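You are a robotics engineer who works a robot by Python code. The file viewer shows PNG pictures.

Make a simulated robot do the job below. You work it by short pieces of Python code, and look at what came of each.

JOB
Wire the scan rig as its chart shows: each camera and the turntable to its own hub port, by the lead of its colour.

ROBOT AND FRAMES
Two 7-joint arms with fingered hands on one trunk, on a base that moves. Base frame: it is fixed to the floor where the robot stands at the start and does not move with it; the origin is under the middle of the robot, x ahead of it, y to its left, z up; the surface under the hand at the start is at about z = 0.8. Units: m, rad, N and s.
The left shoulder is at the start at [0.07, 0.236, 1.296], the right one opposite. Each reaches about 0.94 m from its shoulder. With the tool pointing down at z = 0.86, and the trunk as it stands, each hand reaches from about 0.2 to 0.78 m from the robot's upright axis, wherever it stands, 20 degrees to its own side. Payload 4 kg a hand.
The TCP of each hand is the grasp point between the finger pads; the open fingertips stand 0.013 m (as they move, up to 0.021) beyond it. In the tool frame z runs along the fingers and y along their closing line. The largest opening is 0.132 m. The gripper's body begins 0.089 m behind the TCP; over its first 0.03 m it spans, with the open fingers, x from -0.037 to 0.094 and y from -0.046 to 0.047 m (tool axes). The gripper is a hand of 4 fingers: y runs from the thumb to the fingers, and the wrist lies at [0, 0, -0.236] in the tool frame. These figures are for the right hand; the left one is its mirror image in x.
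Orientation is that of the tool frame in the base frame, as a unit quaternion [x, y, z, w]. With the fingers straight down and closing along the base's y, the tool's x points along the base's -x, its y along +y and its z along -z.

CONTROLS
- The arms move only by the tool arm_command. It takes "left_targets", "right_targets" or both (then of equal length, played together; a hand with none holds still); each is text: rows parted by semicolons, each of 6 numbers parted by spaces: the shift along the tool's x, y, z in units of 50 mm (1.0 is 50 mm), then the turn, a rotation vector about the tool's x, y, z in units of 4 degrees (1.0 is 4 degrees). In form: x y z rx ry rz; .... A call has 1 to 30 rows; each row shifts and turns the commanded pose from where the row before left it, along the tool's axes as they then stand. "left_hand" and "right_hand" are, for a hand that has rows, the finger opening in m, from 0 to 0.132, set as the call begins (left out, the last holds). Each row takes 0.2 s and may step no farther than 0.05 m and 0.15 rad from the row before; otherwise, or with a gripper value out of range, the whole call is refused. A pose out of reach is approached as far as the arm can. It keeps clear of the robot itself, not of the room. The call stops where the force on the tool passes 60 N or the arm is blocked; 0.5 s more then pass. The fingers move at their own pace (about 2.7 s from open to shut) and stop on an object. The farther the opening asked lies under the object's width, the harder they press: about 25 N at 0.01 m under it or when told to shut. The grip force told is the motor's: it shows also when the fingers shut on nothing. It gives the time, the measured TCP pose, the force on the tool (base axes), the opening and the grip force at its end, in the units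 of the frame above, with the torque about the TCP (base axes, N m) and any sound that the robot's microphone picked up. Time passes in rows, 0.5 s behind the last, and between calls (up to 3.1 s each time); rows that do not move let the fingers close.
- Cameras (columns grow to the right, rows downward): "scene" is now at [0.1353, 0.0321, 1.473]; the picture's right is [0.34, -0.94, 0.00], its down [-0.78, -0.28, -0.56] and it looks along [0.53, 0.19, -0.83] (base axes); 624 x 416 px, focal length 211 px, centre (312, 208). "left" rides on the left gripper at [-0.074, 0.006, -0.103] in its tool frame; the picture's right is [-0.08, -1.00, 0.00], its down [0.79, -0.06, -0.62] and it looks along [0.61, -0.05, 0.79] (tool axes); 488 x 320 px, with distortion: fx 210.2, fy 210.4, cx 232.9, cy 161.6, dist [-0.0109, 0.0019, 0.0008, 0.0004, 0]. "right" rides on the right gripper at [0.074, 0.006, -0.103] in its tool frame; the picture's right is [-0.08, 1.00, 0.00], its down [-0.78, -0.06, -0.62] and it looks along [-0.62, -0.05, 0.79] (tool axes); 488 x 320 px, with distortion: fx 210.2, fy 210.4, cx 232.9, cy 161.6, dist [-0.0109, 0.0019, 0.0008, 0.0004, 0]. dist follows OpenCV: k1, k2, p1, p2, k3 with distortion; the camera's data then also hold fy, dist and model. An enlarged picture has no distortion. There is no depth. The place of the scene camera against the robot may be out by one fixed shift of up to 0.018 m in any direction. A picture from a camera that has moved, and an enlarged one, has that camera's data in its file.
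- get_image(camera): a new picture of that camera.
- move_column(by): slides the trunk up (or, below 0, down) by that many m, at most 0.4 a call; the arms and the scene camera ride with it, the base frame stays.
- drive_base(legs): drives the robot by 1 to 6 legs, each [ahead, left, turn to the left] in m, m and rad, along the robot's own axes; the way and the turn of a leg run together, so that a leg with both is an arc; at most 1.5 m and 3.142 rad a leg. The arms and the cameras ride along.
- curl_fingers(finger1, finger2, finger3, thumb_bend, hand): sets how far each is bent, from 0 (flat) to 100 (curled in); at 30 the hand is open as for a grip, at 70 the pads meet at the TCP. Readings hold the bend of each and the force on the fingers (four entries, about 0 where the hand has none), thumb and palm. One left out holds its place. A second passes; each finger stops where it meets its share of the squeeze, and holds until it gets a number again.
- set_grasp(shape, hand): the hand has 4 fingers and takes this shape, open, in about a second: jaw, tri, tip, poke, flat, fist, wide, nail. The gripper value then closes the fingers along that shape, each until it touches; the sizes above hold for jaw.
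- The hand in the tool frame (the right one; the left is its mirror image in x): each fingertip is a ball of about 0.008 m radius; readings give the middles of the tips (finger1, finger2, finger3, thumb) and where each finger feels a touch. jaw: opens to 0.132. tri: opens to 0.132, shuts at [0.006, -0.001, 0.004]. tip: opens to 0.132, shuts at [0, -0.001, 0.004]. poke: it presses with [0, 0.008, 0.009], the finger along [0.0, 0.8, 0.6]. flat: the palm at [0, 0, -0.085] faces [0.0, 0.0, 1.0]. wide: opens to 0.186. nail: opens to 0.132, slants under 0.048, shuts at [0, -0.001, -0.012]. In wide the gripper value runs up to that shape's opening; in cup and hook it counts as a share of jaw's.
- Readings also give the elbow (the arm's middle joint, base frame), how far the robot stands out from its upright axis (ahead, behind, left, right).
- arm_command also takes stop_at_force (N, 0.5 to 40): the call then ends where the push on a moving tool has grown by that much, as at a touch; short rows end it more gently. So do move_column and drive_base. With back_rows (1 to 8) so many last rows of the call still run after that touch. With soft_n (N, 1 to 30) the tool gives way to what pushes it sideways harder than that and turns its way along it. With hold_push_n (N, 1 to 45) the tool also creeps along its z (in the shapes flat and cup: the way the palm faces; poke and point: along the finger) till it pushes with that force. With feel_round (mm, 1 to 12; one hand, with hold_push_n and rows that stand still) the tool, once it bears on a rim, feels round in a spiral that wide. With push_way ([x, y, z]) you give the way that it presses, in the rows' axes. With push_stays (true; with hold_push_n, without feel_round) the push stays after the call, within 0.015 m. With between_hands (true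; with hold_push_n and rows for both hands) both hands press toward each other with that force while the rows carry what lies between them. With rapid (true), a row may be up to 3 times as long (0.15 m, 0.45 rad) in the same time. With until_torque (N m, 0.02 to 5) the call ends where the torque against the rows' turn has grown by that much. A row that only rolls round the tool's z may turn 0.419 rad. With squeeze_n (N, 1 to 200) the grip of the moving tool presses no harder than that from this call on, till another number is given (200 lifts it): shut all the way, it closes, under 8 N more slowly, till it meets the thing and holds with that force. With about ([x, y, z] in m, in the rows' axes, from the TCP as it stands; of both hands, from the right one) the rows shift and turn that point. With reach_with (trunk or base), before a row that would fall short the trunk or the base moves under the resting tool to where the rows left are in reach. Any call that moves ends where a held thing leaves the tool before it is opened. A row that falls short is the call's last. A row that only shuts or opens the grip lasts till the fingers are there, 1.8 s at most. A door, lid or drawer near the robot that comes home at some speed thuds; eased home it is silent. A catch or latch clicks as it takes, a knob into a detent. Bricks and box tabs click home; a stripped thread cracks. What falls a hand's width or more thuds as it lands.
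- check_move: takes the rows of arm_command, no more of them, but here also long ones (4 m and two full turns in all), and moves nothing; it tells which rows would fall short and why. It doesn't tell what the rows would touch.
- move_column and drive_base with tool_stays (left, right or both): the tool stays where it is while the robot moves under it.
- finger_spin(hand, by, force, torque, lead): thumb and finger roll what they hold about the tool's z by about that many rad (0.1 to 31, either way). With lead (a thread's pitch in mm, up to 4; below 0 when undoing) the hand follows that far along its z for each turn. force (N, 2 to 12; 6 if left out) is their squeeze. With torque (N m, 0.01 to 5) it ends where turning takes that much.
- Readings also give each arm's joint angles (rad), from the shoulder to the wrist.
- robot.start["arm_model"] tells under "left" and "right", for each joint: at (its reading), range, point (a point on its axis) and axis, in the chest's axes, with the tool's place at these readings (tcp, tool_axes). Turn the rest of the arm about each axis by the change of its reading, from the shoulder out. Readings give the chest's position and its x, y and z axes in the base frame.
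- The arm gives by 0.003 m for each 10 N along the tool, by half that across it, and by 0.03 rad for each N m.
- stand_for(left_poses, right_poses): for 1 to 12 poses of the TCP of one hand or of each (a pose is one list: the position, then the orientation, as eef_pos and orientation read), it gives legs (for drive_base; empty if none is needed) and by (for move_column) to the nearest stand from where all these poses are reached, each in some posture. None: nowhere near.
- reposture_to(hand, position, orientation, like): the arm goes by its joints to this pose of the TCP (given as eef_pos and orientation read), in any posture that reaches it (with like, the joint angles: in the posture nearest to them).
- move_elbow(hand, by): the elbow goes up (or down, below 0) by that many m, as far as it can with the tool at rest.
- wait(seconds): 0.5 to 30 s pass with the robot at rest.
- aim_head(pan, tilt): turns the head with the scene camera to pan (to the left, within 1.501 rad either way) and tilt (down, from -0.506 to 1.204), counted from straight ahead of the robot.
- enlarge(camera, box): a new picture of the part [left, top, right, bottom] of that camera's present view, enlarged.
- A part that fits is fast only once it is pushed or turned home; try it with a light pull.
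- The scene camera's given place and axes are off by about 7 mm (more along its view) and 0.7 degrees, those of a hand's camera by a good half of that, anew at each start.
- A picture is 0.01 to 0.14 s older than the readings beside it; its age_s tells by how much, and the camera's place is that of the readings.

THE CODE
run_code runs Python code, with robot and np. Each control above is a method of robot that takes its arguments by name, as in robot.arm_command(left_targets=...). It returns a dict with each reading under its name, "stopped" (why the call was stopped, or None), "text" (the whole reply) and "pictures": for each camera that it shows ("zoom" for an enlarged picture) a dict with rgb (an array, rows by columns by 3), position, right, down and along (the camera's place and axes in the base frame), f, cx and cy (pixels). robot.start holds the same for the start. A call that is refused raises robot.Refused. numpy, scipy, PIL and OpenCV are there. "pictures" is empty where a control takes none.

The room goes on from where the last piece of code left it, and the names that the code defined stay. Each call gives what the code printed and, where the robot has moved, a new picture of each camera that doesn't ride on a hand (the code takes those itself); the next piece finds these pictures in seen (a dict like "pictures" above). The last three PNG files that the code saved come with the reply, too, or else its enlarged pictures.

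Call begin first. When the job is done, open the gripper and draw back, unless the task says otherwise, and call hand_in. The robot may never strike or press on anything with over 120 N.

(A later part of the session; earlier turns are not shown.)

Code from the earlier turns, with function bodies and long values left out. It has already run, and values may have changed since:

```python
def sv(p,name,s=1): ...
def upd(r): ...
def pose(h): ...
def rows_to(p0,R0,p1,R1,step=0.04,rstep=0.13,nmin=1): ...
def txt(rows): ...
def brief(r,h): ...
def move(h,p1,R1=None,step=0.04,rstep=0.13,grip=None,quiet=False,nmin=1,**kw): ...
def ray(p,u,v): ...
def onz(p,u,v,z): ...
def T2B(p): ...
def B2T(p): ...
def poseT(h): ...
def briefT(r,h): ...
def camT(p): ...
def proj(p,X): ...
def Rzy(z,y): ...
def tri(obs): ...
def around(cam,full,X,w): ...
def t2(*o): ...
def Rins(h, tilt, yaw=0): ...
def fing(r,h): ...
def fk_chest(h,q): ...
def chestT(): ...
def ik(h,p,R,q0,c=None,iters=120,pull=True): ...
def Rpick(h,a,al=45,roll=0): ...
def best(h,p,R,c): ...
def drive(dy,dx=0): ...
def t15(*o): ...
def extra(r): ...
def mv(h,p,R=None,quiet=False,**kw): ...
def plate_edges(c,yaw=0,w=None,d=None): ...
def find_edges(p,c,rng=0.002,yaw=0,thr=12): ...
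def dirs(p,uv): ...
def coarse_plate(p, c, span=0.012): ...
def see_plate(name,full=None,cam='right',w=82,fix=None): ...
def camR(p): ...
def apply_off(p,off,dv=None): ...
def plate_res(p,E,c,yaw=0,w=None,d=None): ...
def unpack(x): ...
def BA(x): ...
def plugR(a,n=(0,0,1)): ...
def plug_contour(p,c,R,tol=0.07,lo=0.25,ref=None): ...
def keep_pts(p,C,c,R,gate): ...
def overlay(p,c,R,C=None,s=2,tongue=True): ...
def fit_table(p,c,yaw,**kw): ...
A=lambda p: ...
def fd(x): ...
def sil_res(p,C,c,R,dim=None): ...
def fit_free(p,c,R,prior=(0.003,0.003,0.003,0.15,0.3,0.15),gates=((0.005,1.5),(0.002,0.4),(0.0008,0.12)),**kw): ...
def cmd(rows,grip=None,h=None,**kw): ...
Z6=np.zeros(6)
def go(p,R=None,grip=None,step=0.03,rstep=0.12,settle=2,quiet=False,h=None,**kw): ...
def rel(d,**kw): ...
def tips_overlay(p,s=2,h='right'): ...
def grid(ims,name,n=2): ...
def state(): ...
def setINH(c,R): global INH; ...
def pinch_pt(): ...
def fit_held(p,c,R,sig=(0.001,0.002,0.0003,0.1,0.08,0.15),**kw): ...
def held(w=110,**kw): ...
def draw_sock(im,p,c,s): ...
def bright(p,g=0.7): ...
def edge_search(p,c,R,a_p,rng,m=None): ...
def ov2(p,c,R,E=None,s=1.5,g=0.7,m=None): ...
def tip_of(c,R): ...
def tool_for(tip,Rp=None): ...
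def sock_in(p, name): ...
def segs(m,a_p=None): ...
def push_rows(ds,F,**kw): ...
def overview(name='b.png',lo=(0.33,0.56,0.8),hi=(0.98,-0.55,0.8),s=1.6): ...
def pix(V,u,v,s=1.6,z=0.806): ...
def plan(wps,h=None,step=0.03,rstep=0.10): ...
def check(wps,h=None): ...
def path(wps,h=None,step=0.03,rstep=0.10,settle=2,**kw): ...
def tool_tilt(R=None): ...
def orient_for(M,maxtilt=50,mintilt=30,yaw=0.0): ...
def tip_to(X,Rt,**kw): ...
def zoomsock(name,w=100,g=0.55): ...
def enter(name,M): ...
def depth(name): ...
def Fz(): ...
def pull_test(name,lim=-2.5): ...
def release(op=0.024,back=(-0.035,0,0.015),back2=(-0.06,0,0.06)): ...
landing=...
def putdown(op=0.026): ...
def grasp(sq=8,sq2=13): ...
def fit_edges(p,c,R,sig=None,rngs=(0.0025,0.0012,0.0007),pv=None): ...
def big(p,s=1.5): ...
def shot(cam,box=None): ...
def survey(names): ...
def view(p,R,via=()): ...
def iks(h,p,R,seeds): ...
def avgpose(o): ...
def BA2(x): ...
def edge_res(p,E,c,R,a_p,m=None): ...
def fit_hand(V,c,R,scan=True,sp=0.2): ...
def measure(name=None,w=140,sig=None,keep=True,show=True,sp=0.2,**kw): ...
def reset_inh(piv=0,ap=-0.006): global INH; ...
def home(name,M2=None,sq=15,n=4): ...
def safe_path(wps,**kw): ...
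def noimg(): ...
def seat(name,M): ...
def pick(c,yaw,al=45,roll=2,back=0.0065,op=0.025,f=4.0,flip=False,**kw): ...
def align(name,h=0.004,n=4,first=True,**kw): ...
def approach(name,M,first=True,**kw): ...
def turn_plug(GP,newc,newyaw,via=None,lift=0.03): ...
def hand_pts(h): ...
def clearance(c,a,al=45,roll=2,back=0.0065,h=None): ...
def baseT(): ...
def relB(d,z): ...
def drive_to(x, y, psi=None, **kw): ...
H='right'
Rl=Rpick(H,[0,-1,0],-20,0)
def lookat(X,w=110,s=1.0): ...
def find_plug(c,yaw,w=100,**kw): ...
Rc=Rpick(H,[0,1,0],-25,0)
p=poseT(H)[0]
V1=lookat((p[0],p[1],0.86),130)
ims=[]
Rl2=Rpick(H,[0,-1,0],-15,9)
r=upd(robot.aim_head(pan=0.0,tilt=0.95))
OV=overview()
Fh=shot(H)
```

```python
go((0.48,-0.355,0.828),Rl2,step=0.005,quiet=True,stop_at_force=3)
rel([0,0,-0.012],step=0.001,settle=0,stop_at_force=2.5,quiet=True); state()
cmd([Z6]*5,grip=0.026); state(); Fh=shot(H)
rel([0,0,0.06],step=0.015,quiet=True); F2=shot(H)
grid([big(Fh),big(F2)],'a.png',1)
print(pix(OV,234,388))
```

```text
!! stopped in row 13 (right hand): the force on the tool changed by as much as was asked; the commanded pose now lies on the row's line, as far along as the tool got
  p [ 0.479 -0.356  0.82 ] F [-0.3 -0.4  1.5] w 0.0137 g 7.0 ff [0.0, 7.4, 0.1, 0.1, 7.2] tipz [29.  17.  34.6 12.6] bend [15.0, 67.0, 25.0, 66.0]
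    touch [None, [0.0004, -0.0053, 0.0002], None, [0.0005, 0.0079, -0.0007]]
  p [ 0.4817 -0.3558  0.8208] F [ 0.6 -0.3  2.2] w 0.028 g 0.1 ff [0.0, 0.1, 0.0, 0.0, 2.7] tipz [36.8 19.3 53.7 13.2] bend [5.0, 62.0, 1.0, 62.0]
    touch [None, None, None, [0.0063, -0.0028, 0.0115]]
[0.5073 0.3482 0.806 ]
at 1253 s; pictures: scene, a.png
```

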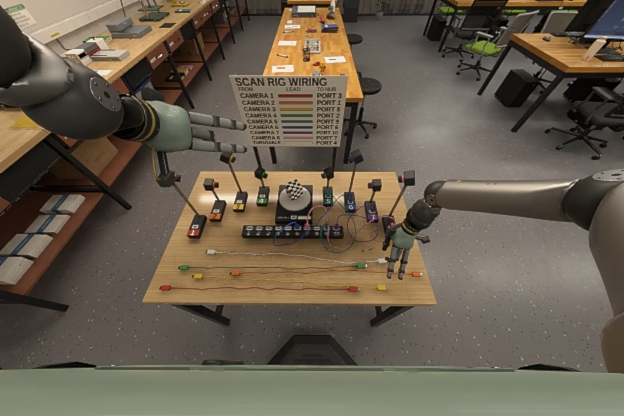

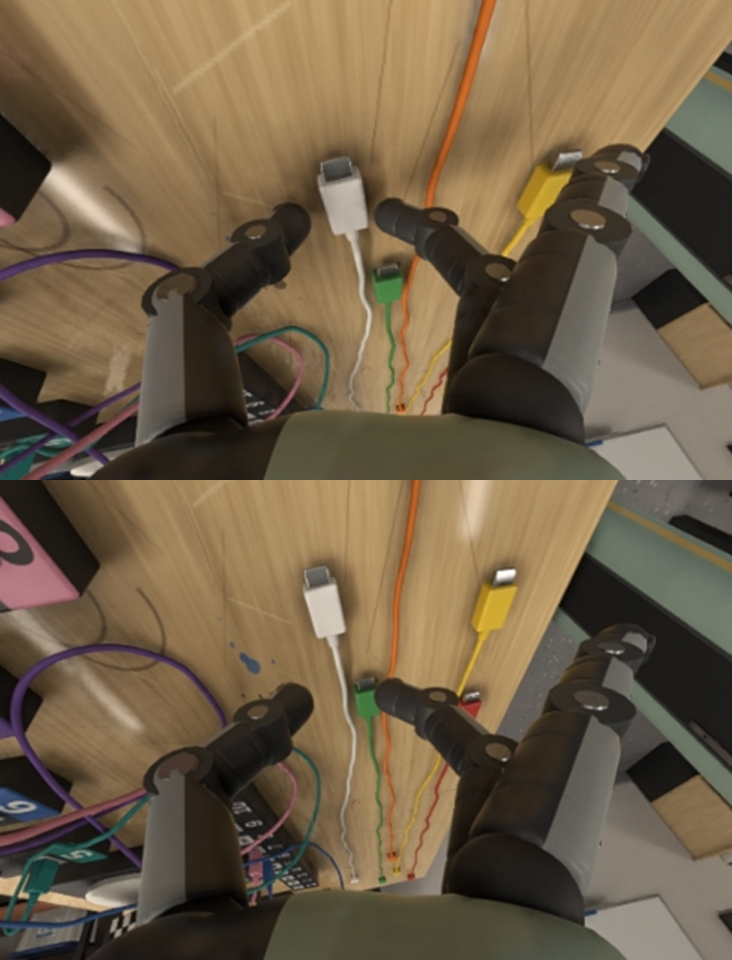

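```python
safe_path([((0.47,-0.35,1.02),Rl),(relB((0.47,-0.22),1.10),Rins(H,15))])
H='left'; safe_path([(relB((0.50,0.46),1.22),Rins(H,25))]); H='right'
r=upd(robot.move_column(by=-0.07))
drive_to(0.01,0.26,psi=0.0)
safe_path([((0.48,0.20,1.02),Rpick(H,[0,1,0],15,0)),((0.505,0.325,0.90),Rpick(H,[0,1,0],45,2))])
Fh=shot(H); c,Rp,V,K,rms=find_plug([0.507,0.348],np.pi/2,w=100); a=Rp.apply([1,0,0]); print(c,np.rad2deg(np.arctan2(a[1],a[0])),rms,len(K),clearance(c,a))
grid([ov2(V,c,Rp,K),landing(Fh,c,Rp)],'a.png',1)
```

```text
t 1257.4 right T [ 0.4751 -0.2952  1.0988] y [0.001 1.    0.001] z [ 0.264  0.001 -0.964] F [-0.3  0.1  0.6] w 0.0272 g 0.0 stop None
   q [1.649, 0.883, -1.88, 2.206, -1.267, -0.363, 1.293] elbow [ 0.32 -0.56  1.47]
t 1260.5 left T [0.507  0.3868 1.2228] y [-0.002 -1.     0.004] z [ 0.427 -0.004 -0.904] F [ 0.6 -0.8  0.5] w 0.024 g 0.0 stop None
   q [2.087, 1.525, -1.944, 2.047, -1.299, -0.127, 0.496] elbow [0.11 0.51 1.47]
base (array([0.0041, 0.2579]), 0.006000000000000005) None [0.531, 0.288, 0.652, 0.558]
t 1270.2 right T [0.5058 0.3241 0.8993] y [ 0.999 -0.001  0.035] z [ 0.025  0.707 -0.707] F [-0.3 -0.1  0.6] w 0.0272 g 0.1 stop None
   q [1.025, 0.515, -1.635, 1.513, -0.562, 0.054, 2.361] elbow [ 0.35 -0.12  1.23]
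[0.5104 0.3459 0.806 ] 87.24408235217784 0.027649632552745676 25 (np.float64(0.0428), 'idle', 'hub')
at 1270 s; pictures: scene, a.png
```

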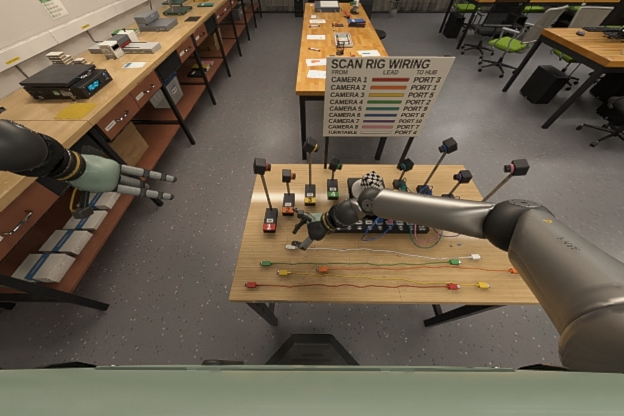

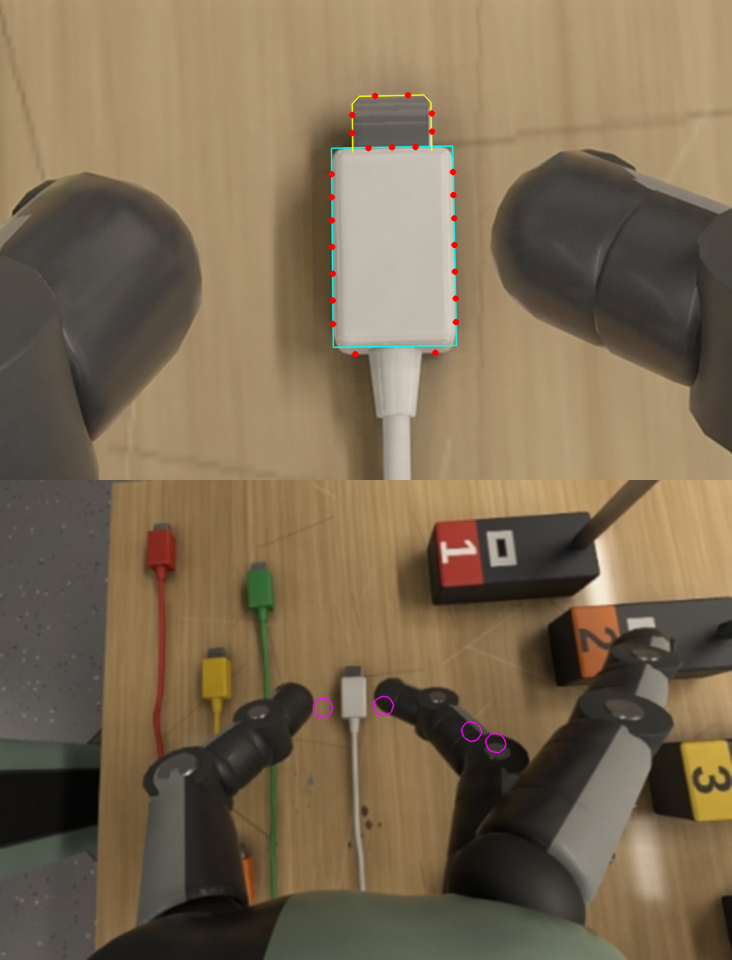

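```python
GP=pick(c,np.deg2rad(87.2),al=45,roll=2.0)
M=grasp(); grid([M['im']],'a.png',1)
```

```text
plug [0.5104 0.3459 0.806 ] yaw 87.2
  !! stopped in row 7 (right hand): the force on the tool changed by as much as was asked; the commanded pose now lies on the row's line, as far along as the tool got
  p [0.5099 0.3362 0.815 ] F [ 1.  -0.6  1.2] w 0.025 g 0.0 ff [0.0, 0.0, 0.0, 0.0, 1.1] tipz [42.8 11.7 11.2 11. ] bend [1.0, 63.0, 1.0, 63.0]
    touch [None, None, None, [-0.0062, -0.0026, 0.0105]]
  pinch before closing [-7.  -0.7  5.5] rms 0.03
  p [0.5111 0.3362 0.8156] F [0.3 0.7 3.6] w 0.0142 g 7.4 ff [0.1, 7.2, 3.1, 0.0, 7.2] tipz [34.9 11.4  4.9 12. ] bend [17.0, 66.0, 14.0, 66.0]
    touch [None, [-0.0003, -0.0052, -0.0006], [-0.0034, -0.0004, 0.0044], [0.0, 0.0069, 0.0007]]
  p [0.5089 0.3354 0.8332] F [ 0.4 -0.3  0. ] w 0.0141 g 6.1 ff [0.0, 4.8, 0.0, 0.0, 4.9] tipz [49.2 28.8 17.2 29.9] bend [25.0, 66.0, 25.0, 66.0]
    touch [None, [0.0005, -0.005, 0.0007], None, [-0.0003, 0.0067, 0.0012]]
  pinch [-6.6 -0.3  6.1] pivot [ 0. -1.  1.] tilt [ 70.8 -68.9 -71.1] inl 19/19 m5.0
  rel. table [ 0.4 -0.5  0.5]
at 1284 s; pictures: scene, a.png
```

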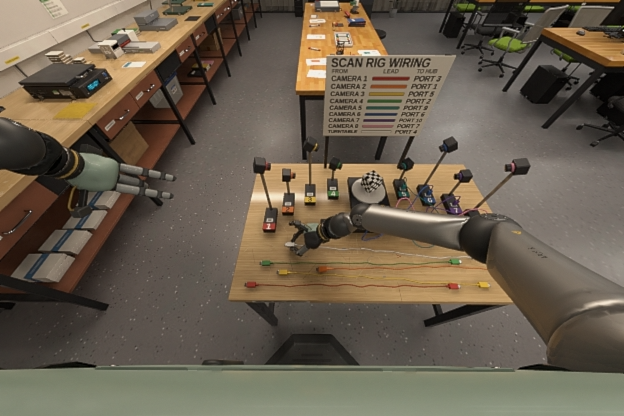

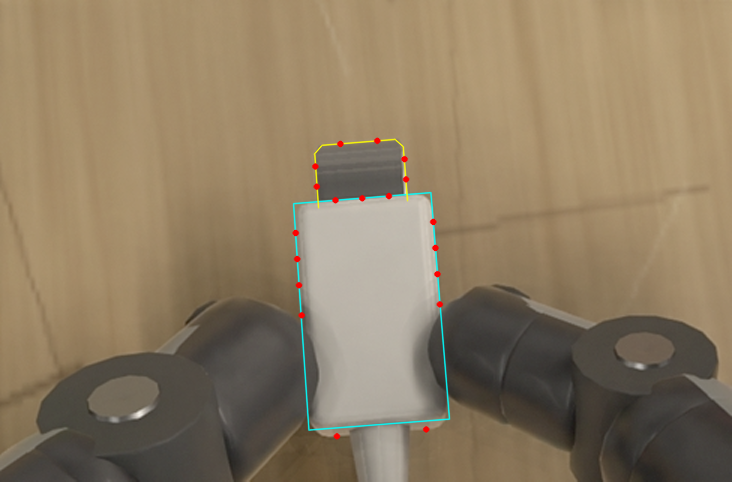

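```python
safe_path([((0.50,0.31,0.92),poseT(H)[1]),((0.48,0.12,1.05),Rpick(H,[-0.5,0.87,0],10,0)),((0.50,-0.05,1.08),Rins(H,25)),((0.56,-0.04,1.04),Rins(H,45))],step=0.015,rstep=0.08); state()
OV=overview(); Fh=shot(H); grid([big(Fh)],'a.png',1)
```

```text
t 1293.8 right T [ 0.5589 -0.0421  1.0398] y [0.001 1.    0.001] z [ 0.708 -0.    -0.706] F [-0.5 -0.2 -0.2] w 0.0136 g 5.9 stop None
   q [1.656, 1.239, -2.169, 2.222, -0.435, -0.829, 0.527] elbow [ 0.22 -0.29  1.39]
  p [ 0.5589 -0.0421  1.0398] F [-0.5 -0.2 -0.2] w 0.0136 g 5.9 ff [0.0, 5.5, 0.1, 0.0, 5.5] tipz [220.7 235.7 253.4 236.6] bend [27.0, 66.0, 27.0, 66.0]
    touch [None, [0.0006, -0.0047, -0.001], None, [-0.0001, 0.0071, 0.0004]]
at 1294 s; pictures: scene, b.png, a.png
```

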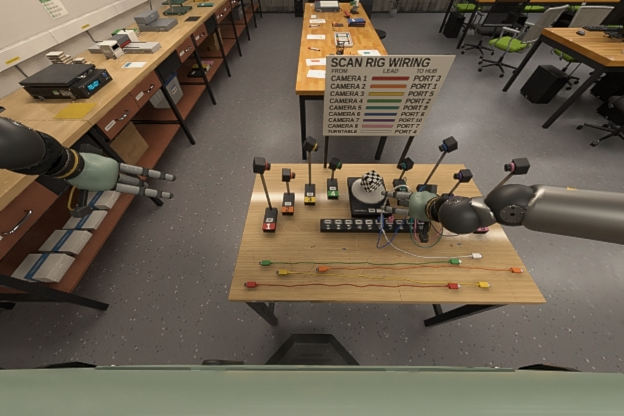

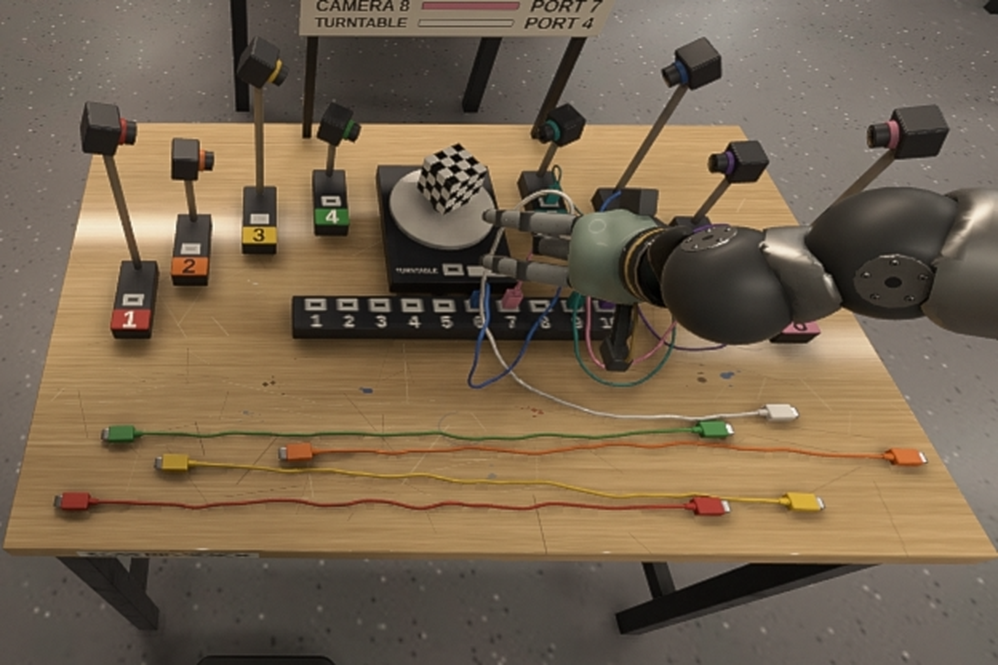

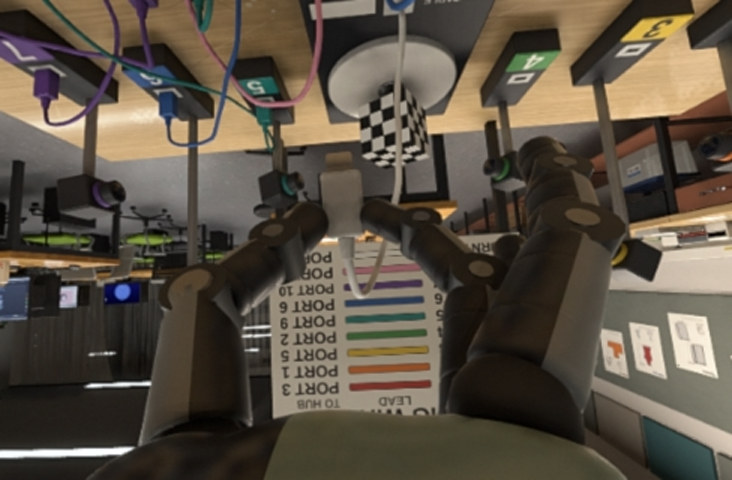

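```python
V1=lookat((0.58,-0.01,0.88),90); grid([big(V1,1.6)],'a.png',1)
```

```text
at 1294 s; pictures: a.png
```

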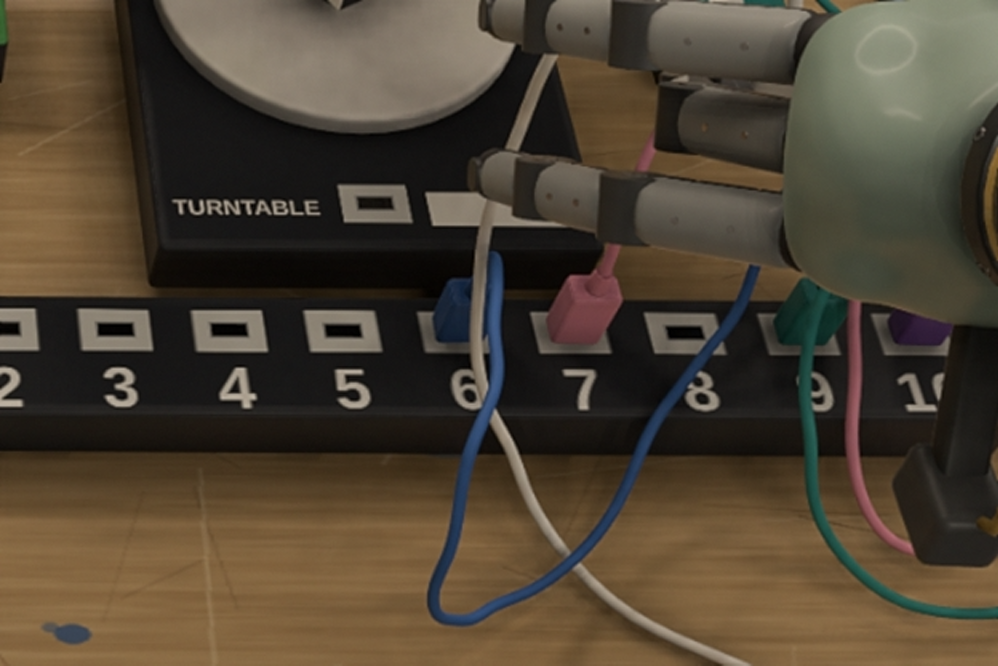

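```python
safe_path([((0.50,0.0,1.05),Rins(H,25)),((0.42,-0.02,1.04),Rins(H,10)),((0.43,-0.16,1.06),Rins(H,15))],step=0.015,rstep=0.08); state()
V0=lookat((0.52,-0.05,0.88),150)
safe_path([((0.52,-0.14,1.10),Rins(H,35)),((0.60,-0.06,1.06),Rins(H,45))],step=0.015,rstep=0.08); state()
V1=lookat((0.56,-0.05,0.88),130); Fh=shot(H); grid([V0['rgb'],V1['rgb'],big(Fh,1.3)],'a.png',2)
```

```text
t 1299.1 right T [ 0.4324 -0.1597  1.06  ] y [-0.004  1.     0.005] z [ 0.259  0.006 -0.966] F [0.3 0.3 1. ] w 0.0143 g 4.9 stop None
   q [1.857, 1.552, -1.969, 2.206, -1.26, -0.215, 0.625] elbow [ 0.12 -0.32  1.39]
  p [ 0.4324 -0.1597  1.06  ] F [0.3 0.3 1. ] w 0.0143 g 4.9 ff [0.0, 5.0, 0.0, 0.0, 4.9] tipz [251.2 254.3 261.6 256. ] bend [26.0, 66.0, 26.0, 66.0]
    touch [None, [0.0009, -0.0054, -0.0008], None, [-0.0004, 0.0078, 0.0006]]
t 1303.0 right T [ 0.5987 -0.0594  1.0607] y [ 0.004  1.    -0.003] z [ 0.711 -0.005 -0.703] F [-0.1  0.8  0.3] w 0.0145 g 5.9 stop None
   q [1.689, 1.216, -2.117, 2.117, -0.508, -0.726, 0.552] elbow [ 0.23 -0.29  1.4 ]
  p [ 0.5987 -0.0594  1.0607] F [-0.1  0.8  0.3] w 0.0145 g 5.9 ff [0.2, 5.8, 0.0, 0.0, 5.6] tipz [241.6 256.6 273.2 257.6] bend [26.0, 66.0, 26.0, 65.0]
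    touch [None, [0.0014, -0.0046, -0.0001], None, [-0.0003, 0.0073, 0.0007]]
at 1303 s; pictures: scene, a.png
```

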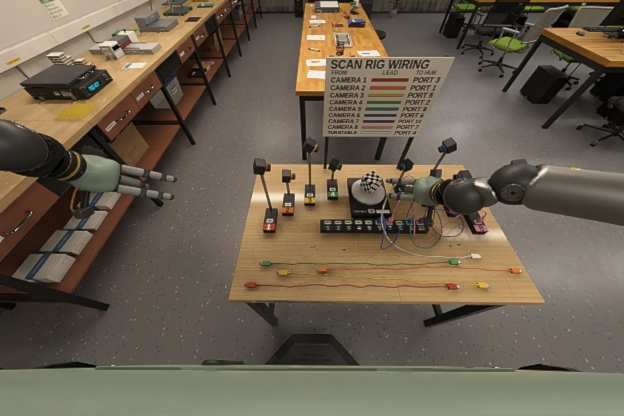

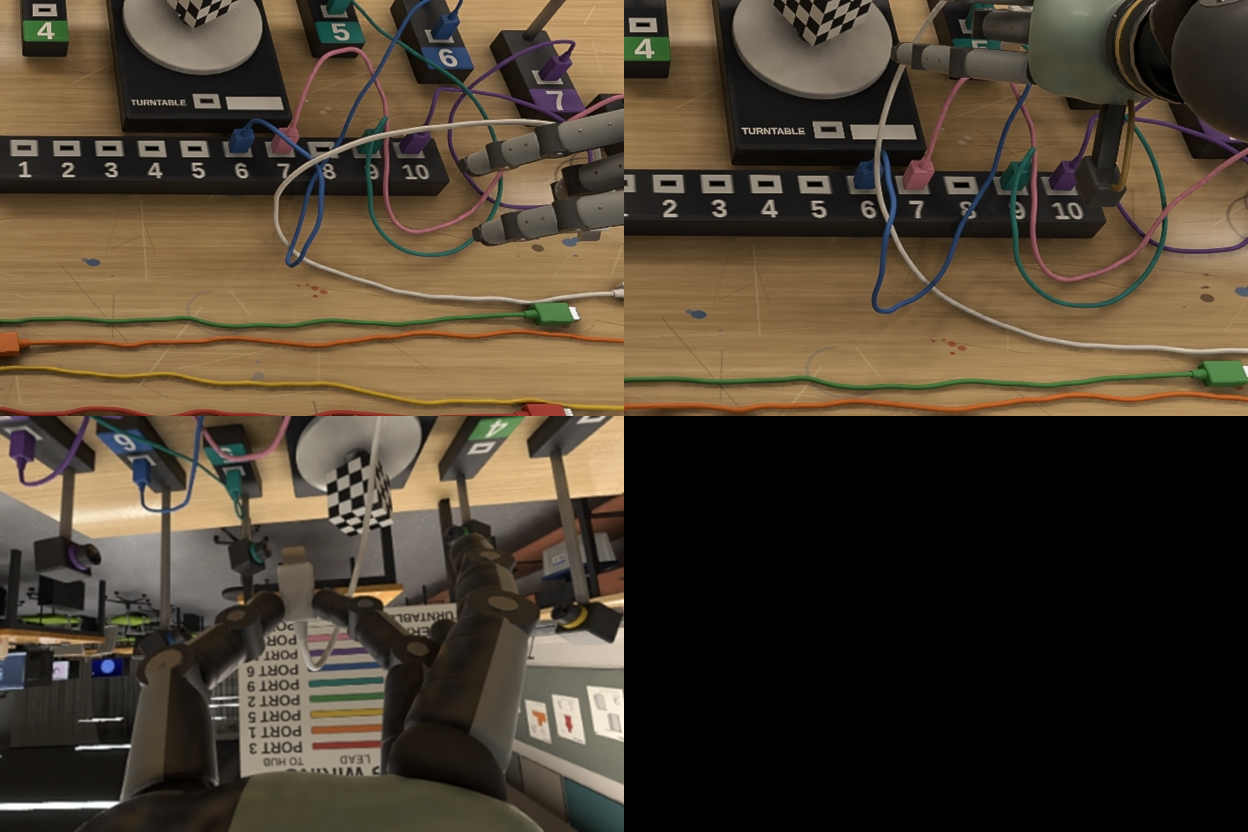

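```python
safe_path([((0.50,-0.06,1.08),Rins(H,25)),((0.42,-0.10,1.12),Rins(H,10)),((0.41,-0.20,1.30),Rins(H,10))],step=0.015,rstep=0.08); state()
V0=lookat((0.50,-0.12,0.9),170); Fh=shot(H); grid([big(V0,1.2),big(Fh,1.56)],'a.png',1)
```

```text
right hand would fall short: row 4, 5 (row 4: joint 3, 5 at its end (1 is at the shoulder); short by 0.034 m and 0.0 rad; another posture of the arm reaches the last pose; with reach_with the robot looks for a place from which the rows are in reach)
right fingertips at the last pose, as now bent (base frame): [[0.407, -0.017, 1.
Traceback (most recent call last):
  File "code144", line 1, in <module>
    safe_path([((0.50,-0.06,1.08),Rins(H,25)),((0.42,-0.10,1.12),Rins(H,10)),((0.41,-0.20,1.30),Rins(H,10))],step=0.015,rstep=0.08); state()
    ~~~~~~~~~^^^^^^^^^^^^^^^^^^^^^^^^^^^^^^^^^^^^^^^^^^^^^^^^^^^^^^^^^^^^^^^^^^^^^^^^^^^^^^^^^^^^^^^^^^^^^^^^^^^^^^^^^^^^^^^^^^^^^^
  File "code78", line 6, in safe_path
    if 'fall short' in r['text']: print(r['text'][:330]); raise RuntimeError('out of reach')
                                                          ^^^^^^^^^^^^^^^^^^^^^^^^^^^^^^^^^^
RuntimeError: out of reach
at 1303 s; pictures: scene
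```

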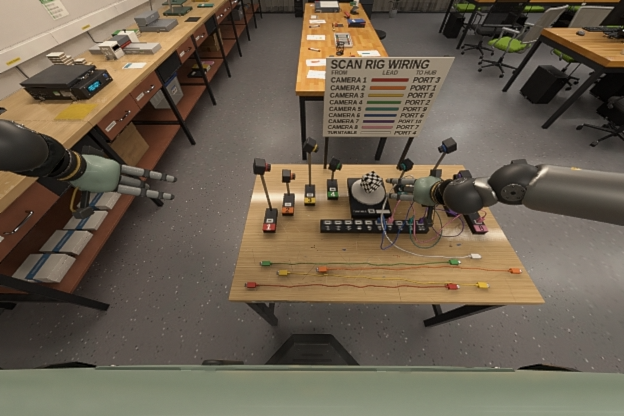

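```python
drive_to(-0.06,0.12,tool_stays='right')
safe_path([((0.50,-0.06,1.08),Rins(H,25)),((0.42,-0.08,1.12),Rins(H,15)),((0.42,-0.16,1.28),Rins(H,20))],step=0.015,rstep=0.08); state()
V0=lookat((0.50,-0.12,0.9),170); Fh=shot(H); grid([big(V0,1.2),big(Fh,1.56)],'a.png',1)
```

```text
base (array([-0.0532,  0.1189]), 0.009000000000000008) None [0.687, 0.288, 0.652, 0.522]
t 1312.9 right T [ 0.4207 -0.1608  1.2788] y [ 0.004  1.    -0.003] z [ 0.339 -0.004 -0.941] F [0.8 0.2 0.1] w 0.0149 g 5.9 stop None
   q [2.557, 1.016, -2.094, 2.269, -1.395, 0.264, 1.201] elbow [ 0.15 -0.4   1.56]
  p [ 0.4207 -0.1608  1.2788] F [0.8 0.2 0.1] w 0.0149 g 5.9 ff [0.1, 5.3, 0.0, 0.0, 5.3] tipz [468.4 473.6 481.7 475.3] bend [26.0, 66.0, 26.0, 65.0]
    touch [None, [-0.0003, -0.0045, -0.0001], None, [-0.0007, 0.0079, 0.0007]]
at 1313 s; pictures: scene, a.png
```

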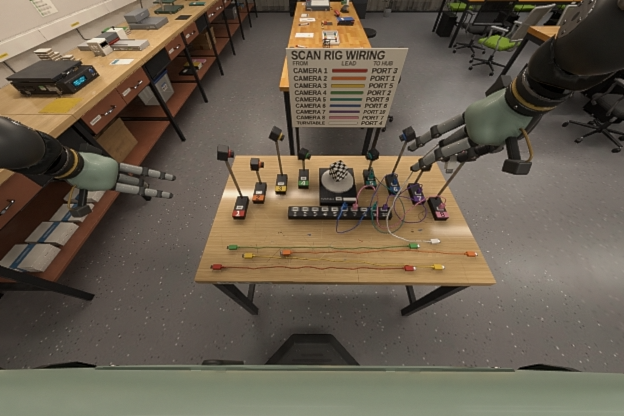

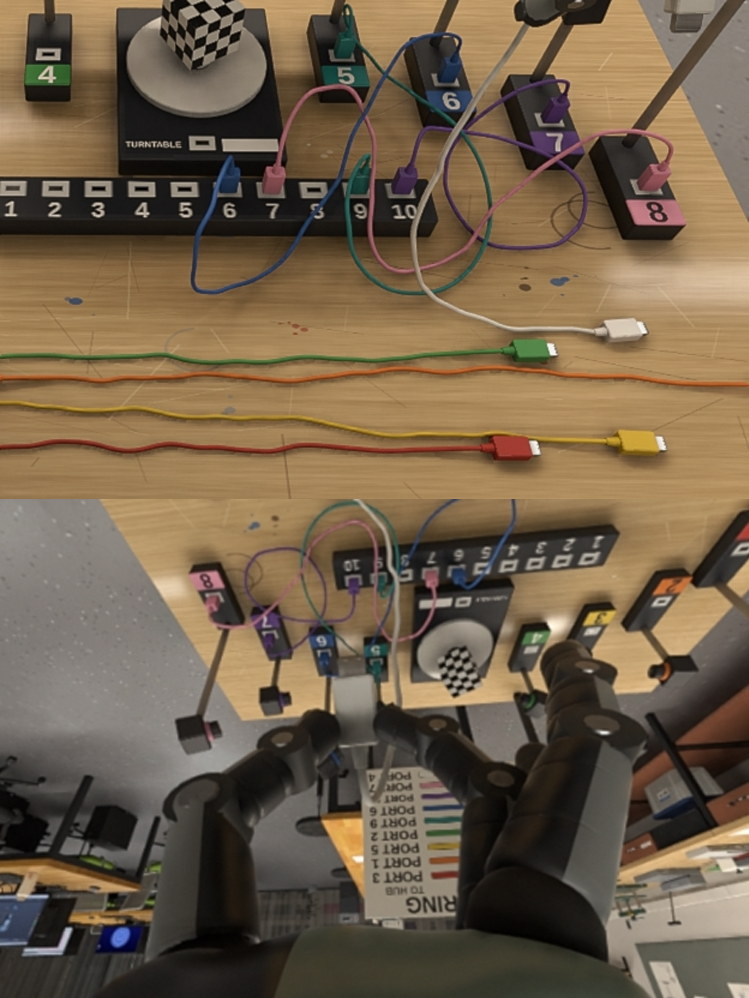

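```python
safe_path([((0.52,-0.16,1.22),Rins(H,35))],step=0.015,rstep=0.08)
drive_to(0.01,0.17,psi=0.0,tool_stays='right')
safe_path([((0.62,-0.12,1.14),Rins(H,45)),((0.655,-0.05,1.04),Rins(H,47))],step=0.015,rstep=0.08); state()
V0=lookat((0.60,-0.08,0.9),150); F0=shot(H)
safe_path([((0.66,0.0,0.97),Rins(H,47))],step=0.012,rstep=0.08,stop_at_force=4); state()
V1=lookat((0.60,-0.05,0.88),130); Fh=shot(H); grid([V0['rgb'],big(F0,1.3),V1['rgb'],big(Fh,1.3)],'a.png',2)
```

```text
t 1315.1 right T [ 0.5176 -0.1609  1.2203] y [-0.008  1.     0.002] z [ 0.576  0.006 -0.818] F [-0.1 -0.5 -0.3] w 0.015 g 5.7 stop None
   q [2.299, 1.033, -2.145, 2.196, -1.14, -0.225, 1.098] elbow [ 0.18 -0.4   1.52]
base (array([0.0056, 0.1741]), 0.0010000000000000009) None [0.543, 0.288, 0.651, 0.638]
t 1323.1 right T [ 0.6541 -0.0493  1.04  ] y [-0.     1.    -0.002] z [ 0.733 -0.001 -0.681] F [-0.6  0.3  0.5] w 0.0142 g 5.4 stop None
   q [1.648, 0.824, -2.124, 1.941, -0.553, -0.81, 0.81] elbow [ 0.33 -0.3   1.4 ]
  p [ 0.6541 -0.0493  1.04  ] F [-0.6  0.3  0.5] w 0.0142 g 5.4 ff [0.0, 5.3, 0.0, 0.0, 5.3] tipz [221.3 236.5 253.1 237.3] bend [26.0, 66.0, 26.0, 66.0]
    touch [None, [-0.0004, -0.006, 0.0009], None, [-0.0007, 0.0067, 0.0011]]
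t 1327.3 right T [ 0.6601 -0.0003  0.9705] y [-0.     1.    -0.002] z [ 0.733 -0.001 -0.681] F [-0.4 -0.7 -0.6] w 0.0142 g 6.0 stop None
   q [1.487, 0.641, -2.14, 1.78, -0.428, -0.88, 0.799] elbow [ 0.37 -0.25  1.36]
  p [ 0.6601 -0.0003  0.9705] F [-0.4 -0.7 -0.6] w 0.0142 g 6.0 ff [0.0, 5.3, 0.0, 0.1, 5.3] tipz [151.8 167.  183.6 167.8] bend [26.0, 66.0, 26.0, 66.0]
    touch [None, [-0.0002, -0.0065, 0.0005], None, [-0.0003, 0.0064, 0.0006]]
at 1327 s; pictures: scene, a.png
```

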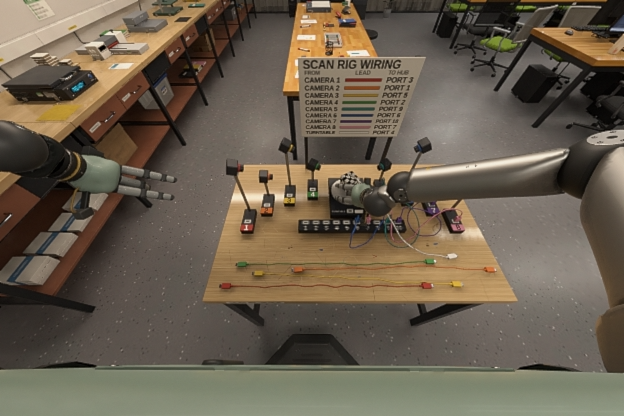

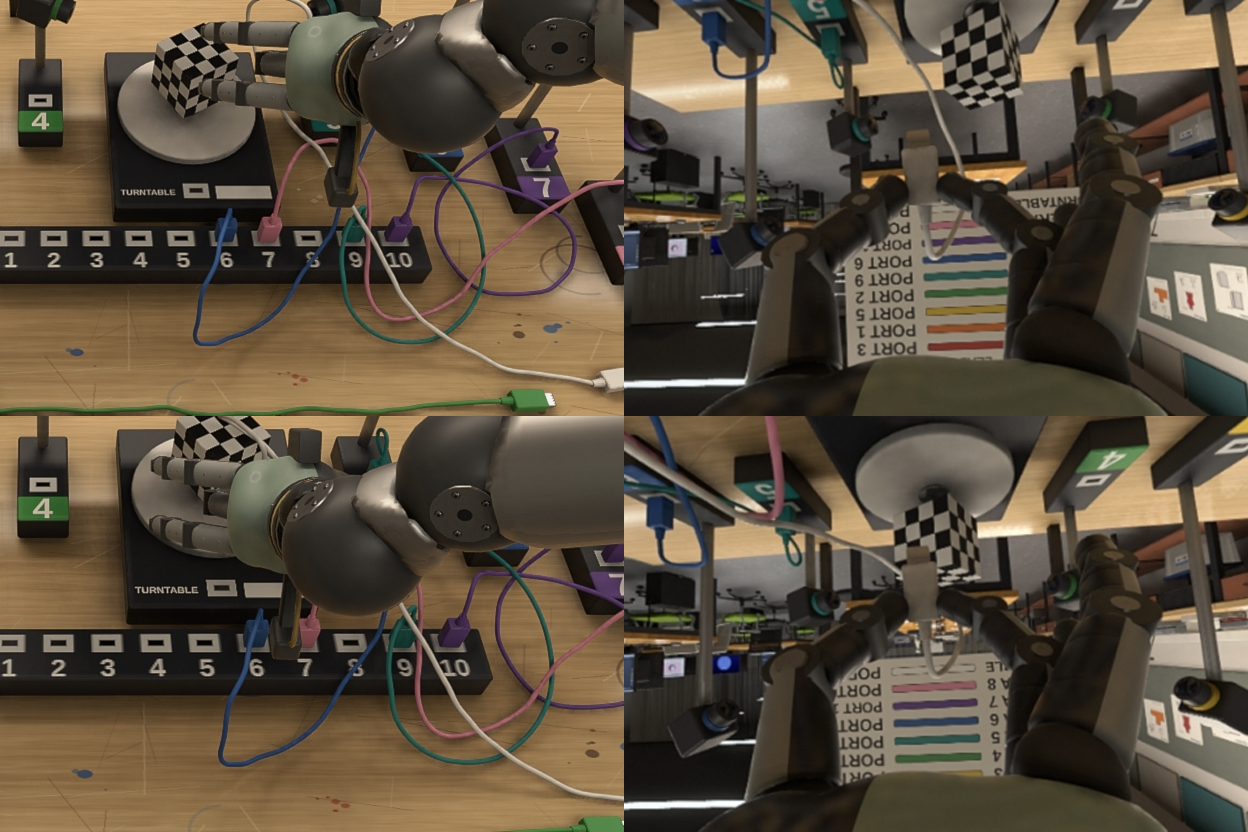

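```python
safe_path([((0.668,0.01,0.915),Rins(H,47))],step=0.01,stop_at_force=4); state()
M=measure('tt',sp=0.1); V1=lookat((0.66,0.0,0.88),110)
grid([M['im'],big(M['full']),big(V1,1.2)],'a.png',2)
```

```text
t 1330.1 right T [0.6683 0.009  0.9148] y [-0.001  1.     0.004] z [ 0.731  0.003 -0.682] F [-0.6  0.2  0.5] w 0.0142 g 5.2 stop None
   q [1.407, 0.546, -2.208, 1.634, -0.283, -0.852, 0.763] elbow [ 0.38 -0.22  1.33]
  p [0.6683 0.009  0.9148] F [-0.6  0.2  0.5] w 0.0142 g 5.2 ff [0.0, 5.3, 0.0, 0.1, 5.3] tipz [ 96.7 111.4 128.4 112. ] bend [26.0, 66.0, 26.0, 66.0]
    touch [None, [0.0003, -0.0059, 0.0006], None, [-0.0007, 0.0068, 0.0014]]
  pinch [-6.8 -0.   5.6] pivot [ 0. -9.  2.] tilt [ 2.4 -7.3  1.6] inl 18/19 m1.0 tip-sock [ 2.2 -1.3 50. ] (plate n0 off [0. 0. 0.])
at 1330 s; pictures: scene, a.png
```

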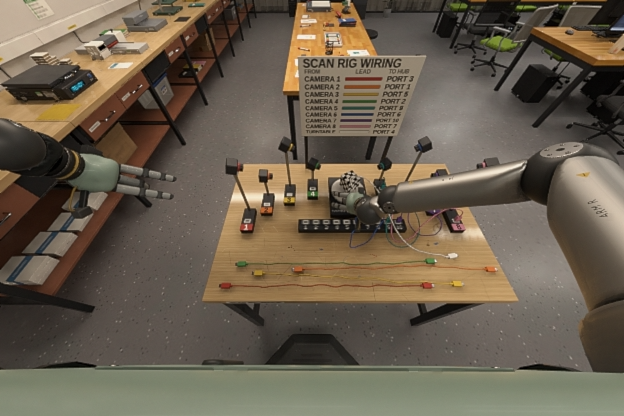

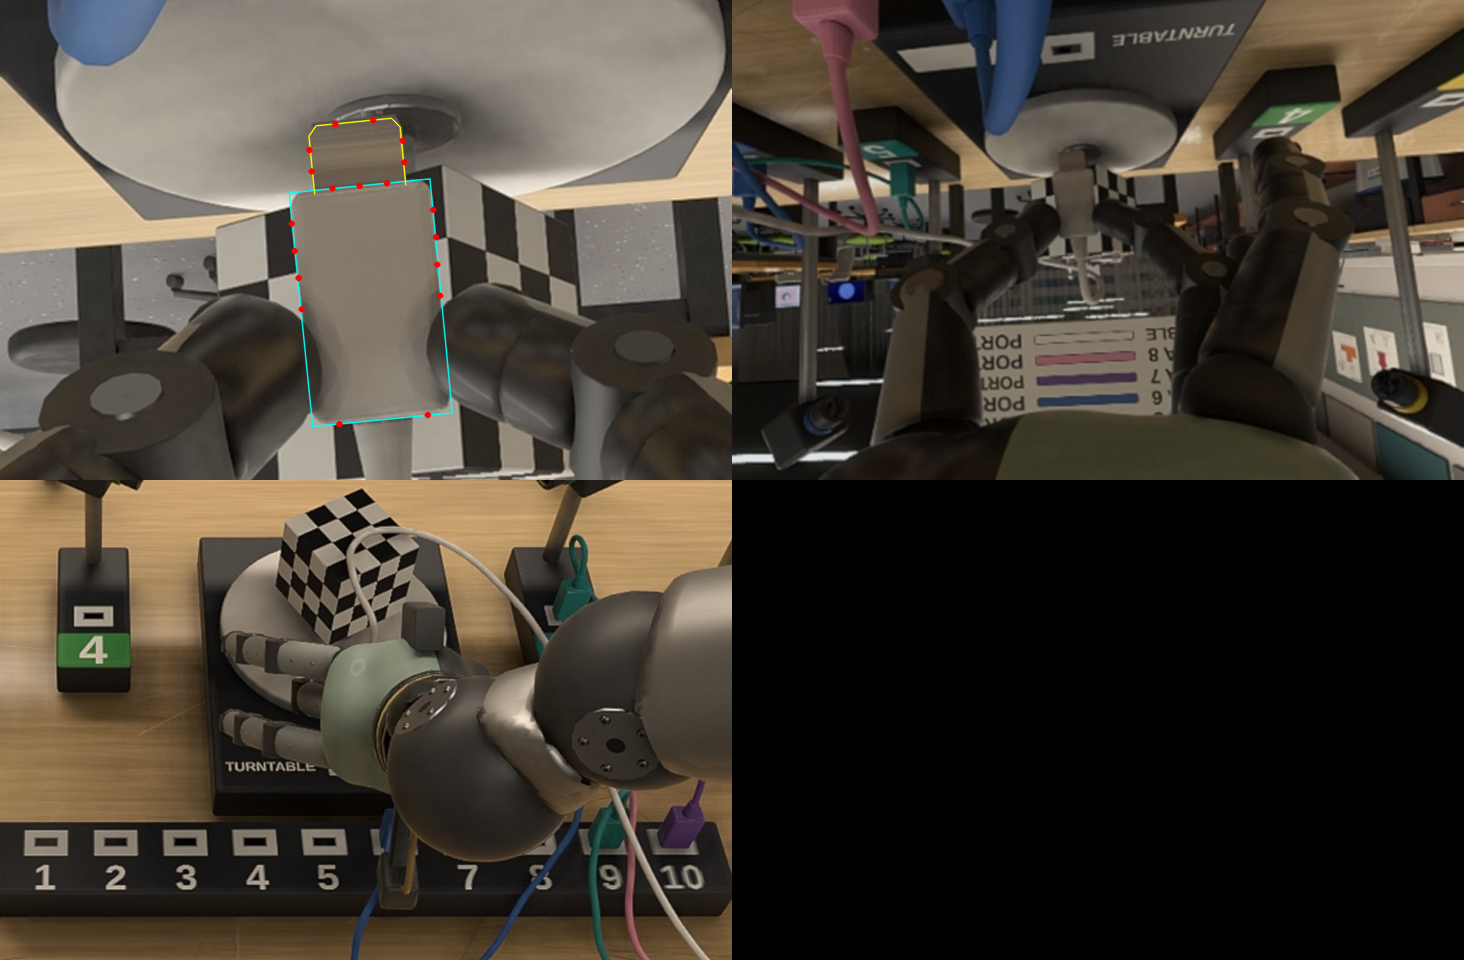

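```python
M=approach('tt',M,first=True)
V1=lookat((0.70,0.0,0.88),110)
grid([M['im'],big(M['full']),big(V1,1.2)],'a.png',2)
```

```text
p [0.6642 0.0092 0.8776] F [ 0.6  0.8 -0.5] w 0.0142 g 5.6 ff [0.1, 5.3, 0.1, 0.0, 5.2] tipz [60.8 74.7 94.2 74.5] bend [26.0, 66.0, 26.0, 66.0]
    touch [None, [0.0003, -0.0057, 0.0003], None, [-0.0012, 0.0065, 0.0009]]
  pinch [-6.9  0.   6. ] pivot [ 0. -8.  2.] tilt [ 2.3 -3.8  0.1] inl 16/19 m1.9 tip-sock [-1.7 -0.2 13.3] (plate n47 off [ 2.3  0.  -0.4])
  pinch [-7.   0.   5.9] pivot [-0. -7.  2.] tilt [ 1.9 -2.8  0.3] inl 14/19 m23.8 tip-sock [ 1.1 -1.   4.1] (plate n52 off [ 2.2  0.4 -1.7])
  pinch [-6.9  0.1  5.9] pivot [ 1. -8.  2.] tilt [ 2.5 -3.5 -0.2] inl 15/19 m25.5 tip-sock [-0.2  0.2  4.4] (plate n52 off [ 3.   1.2 -0.4])
  tool tilt 50.1
at 1335 s; pictures: scene, a.png
```

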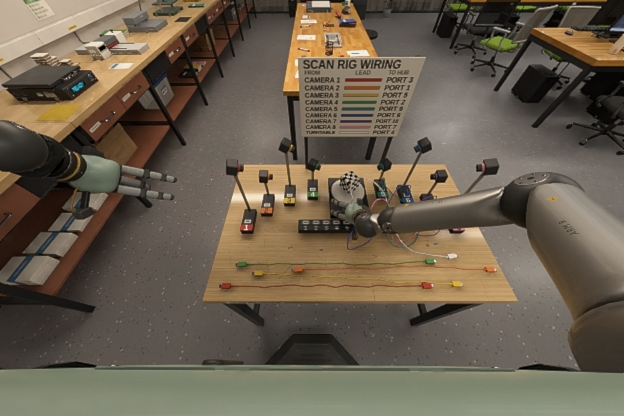

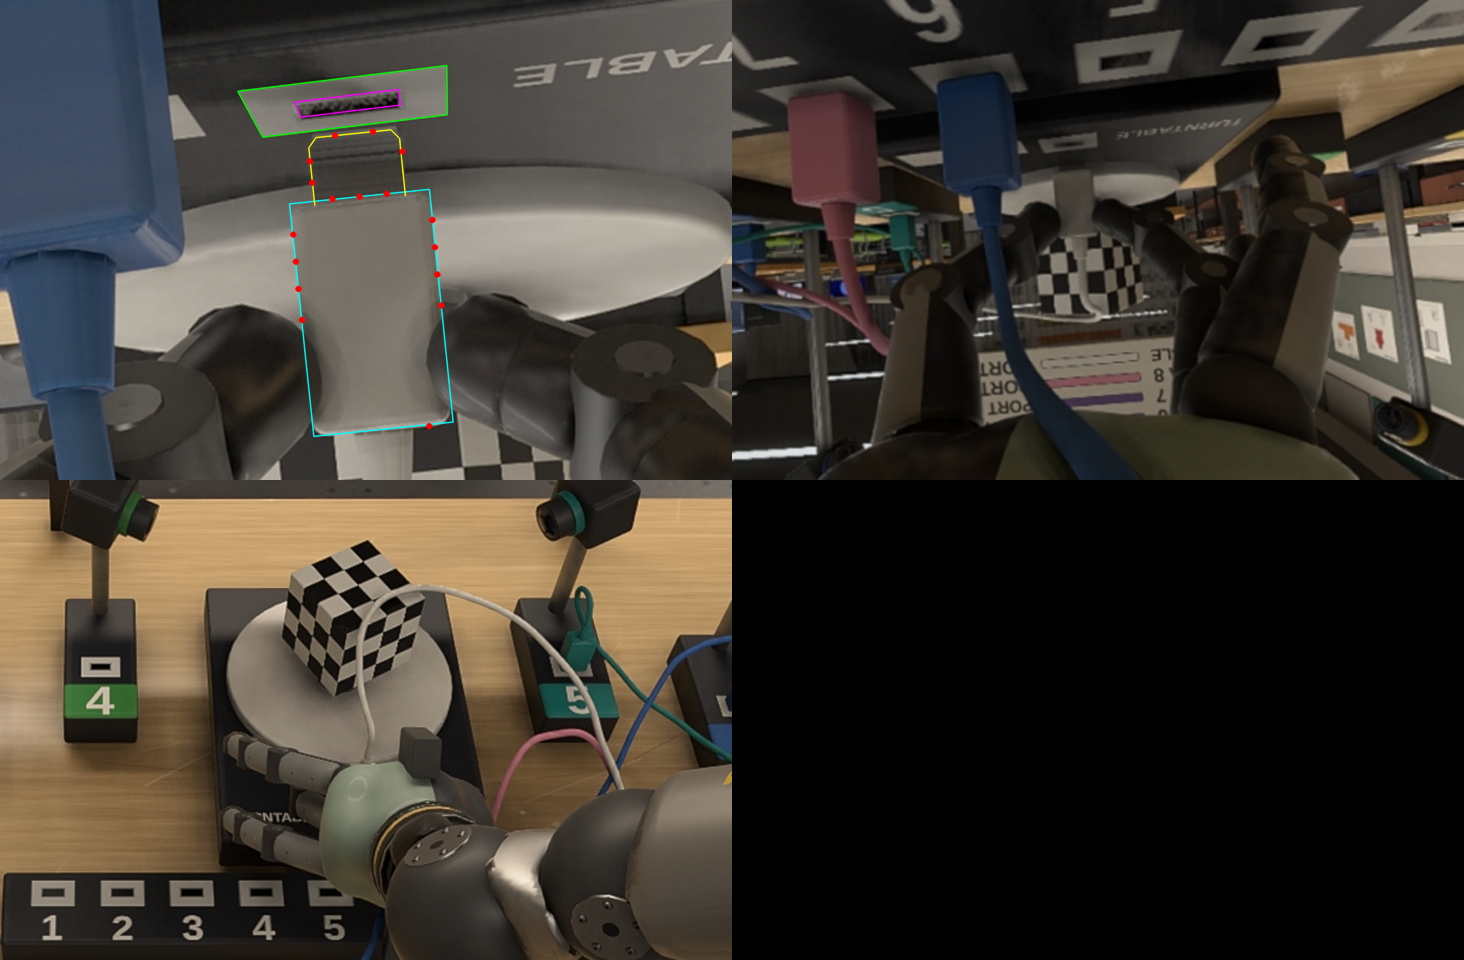

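```python
ok=seat('tt',M)
```

```text
!! stopped in row 8 (right hand): the force on the tool changed by as much as was asked; the commanded pose now lies on the row's line, as far along as the tool got
  p [0.6642 0.0098 0.8635] F [ 0.6 -0.2  0.9] w 0.014 g 10.0 ff [0.0, 8.4, 0.0, 0.0, 8.1] tipz [45.8 60.8 80.8 60.7] bend [27.0, 66.0, 26.0, 66.0]
    touch [None, [-0.0004, -0.0051, 0.0008], None, [0.0011, 0.0068, 0.0004]]
  pinch [-6.5  0.1  6. ] pivot [-0. -9.  2.] tilt [ 1.5 -4.  -0.3] inl 12/13 m0.0 tip-sock [-0.6  0.7 -1.3] (plate n45 off [1.1 0.1 0.6])
  plumb [-1.4 -0.6  0. ]
  p [0.6651 0.0101 0.8599] F [-2.6 -1.9 11.3] w 0.0139 g 14.8 ff [0.1, 14.2, 0.0, 0.0, 15.5] tipz [42.  57.2 77.5 57.1] bend [26.0, 66.0, 27.0, 66.0]
    touch [None, [-0.0005, -0.0052, 0.0009], None, [0.0012, 0.0075, -0.0006]]
  !! heard: snap
  p [0.6637 0.0104 0.8532] F [-2.4 -0.2 13.5] w 0.0143 g 14.8 ff [1.9, 15.5, 0.0, 0.1, 16.3] tipz [37.  50.6 71.1 50.4] bend [26.0, 66.0, 27.0, 66.0]
    touch [[0.006, -0.0015, 0.0045], [0.0007, -0.0052, 0.0007], None, [0.0003, 0.0062, -0.0016]]
  p [0.6638 0.0104 0.8528] F [-3.9 -1.7 16. ] w 0.0144 g 15.6 ff [2.4, 15.8, 0.1, 0.0, 17.1] tipz [36.8 50.2 70.9 49.9] bend [25.0, 66.0, 27.0, 66.0]
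    touch [[0.006, -0.0017, 0.0051], [-0.0006, -0.0043, -0.0003], None, [0.0005, 0.0067, -0.0009]]
snap True
  pull [np.float64(12.8), np.float64(9.9), np.float64(4.9), np.float64(5.1), np.float64(0.1), np.float64(-2.2), np.float64(-3.4)]
at 1352 s; pictures: scene, a.png
```

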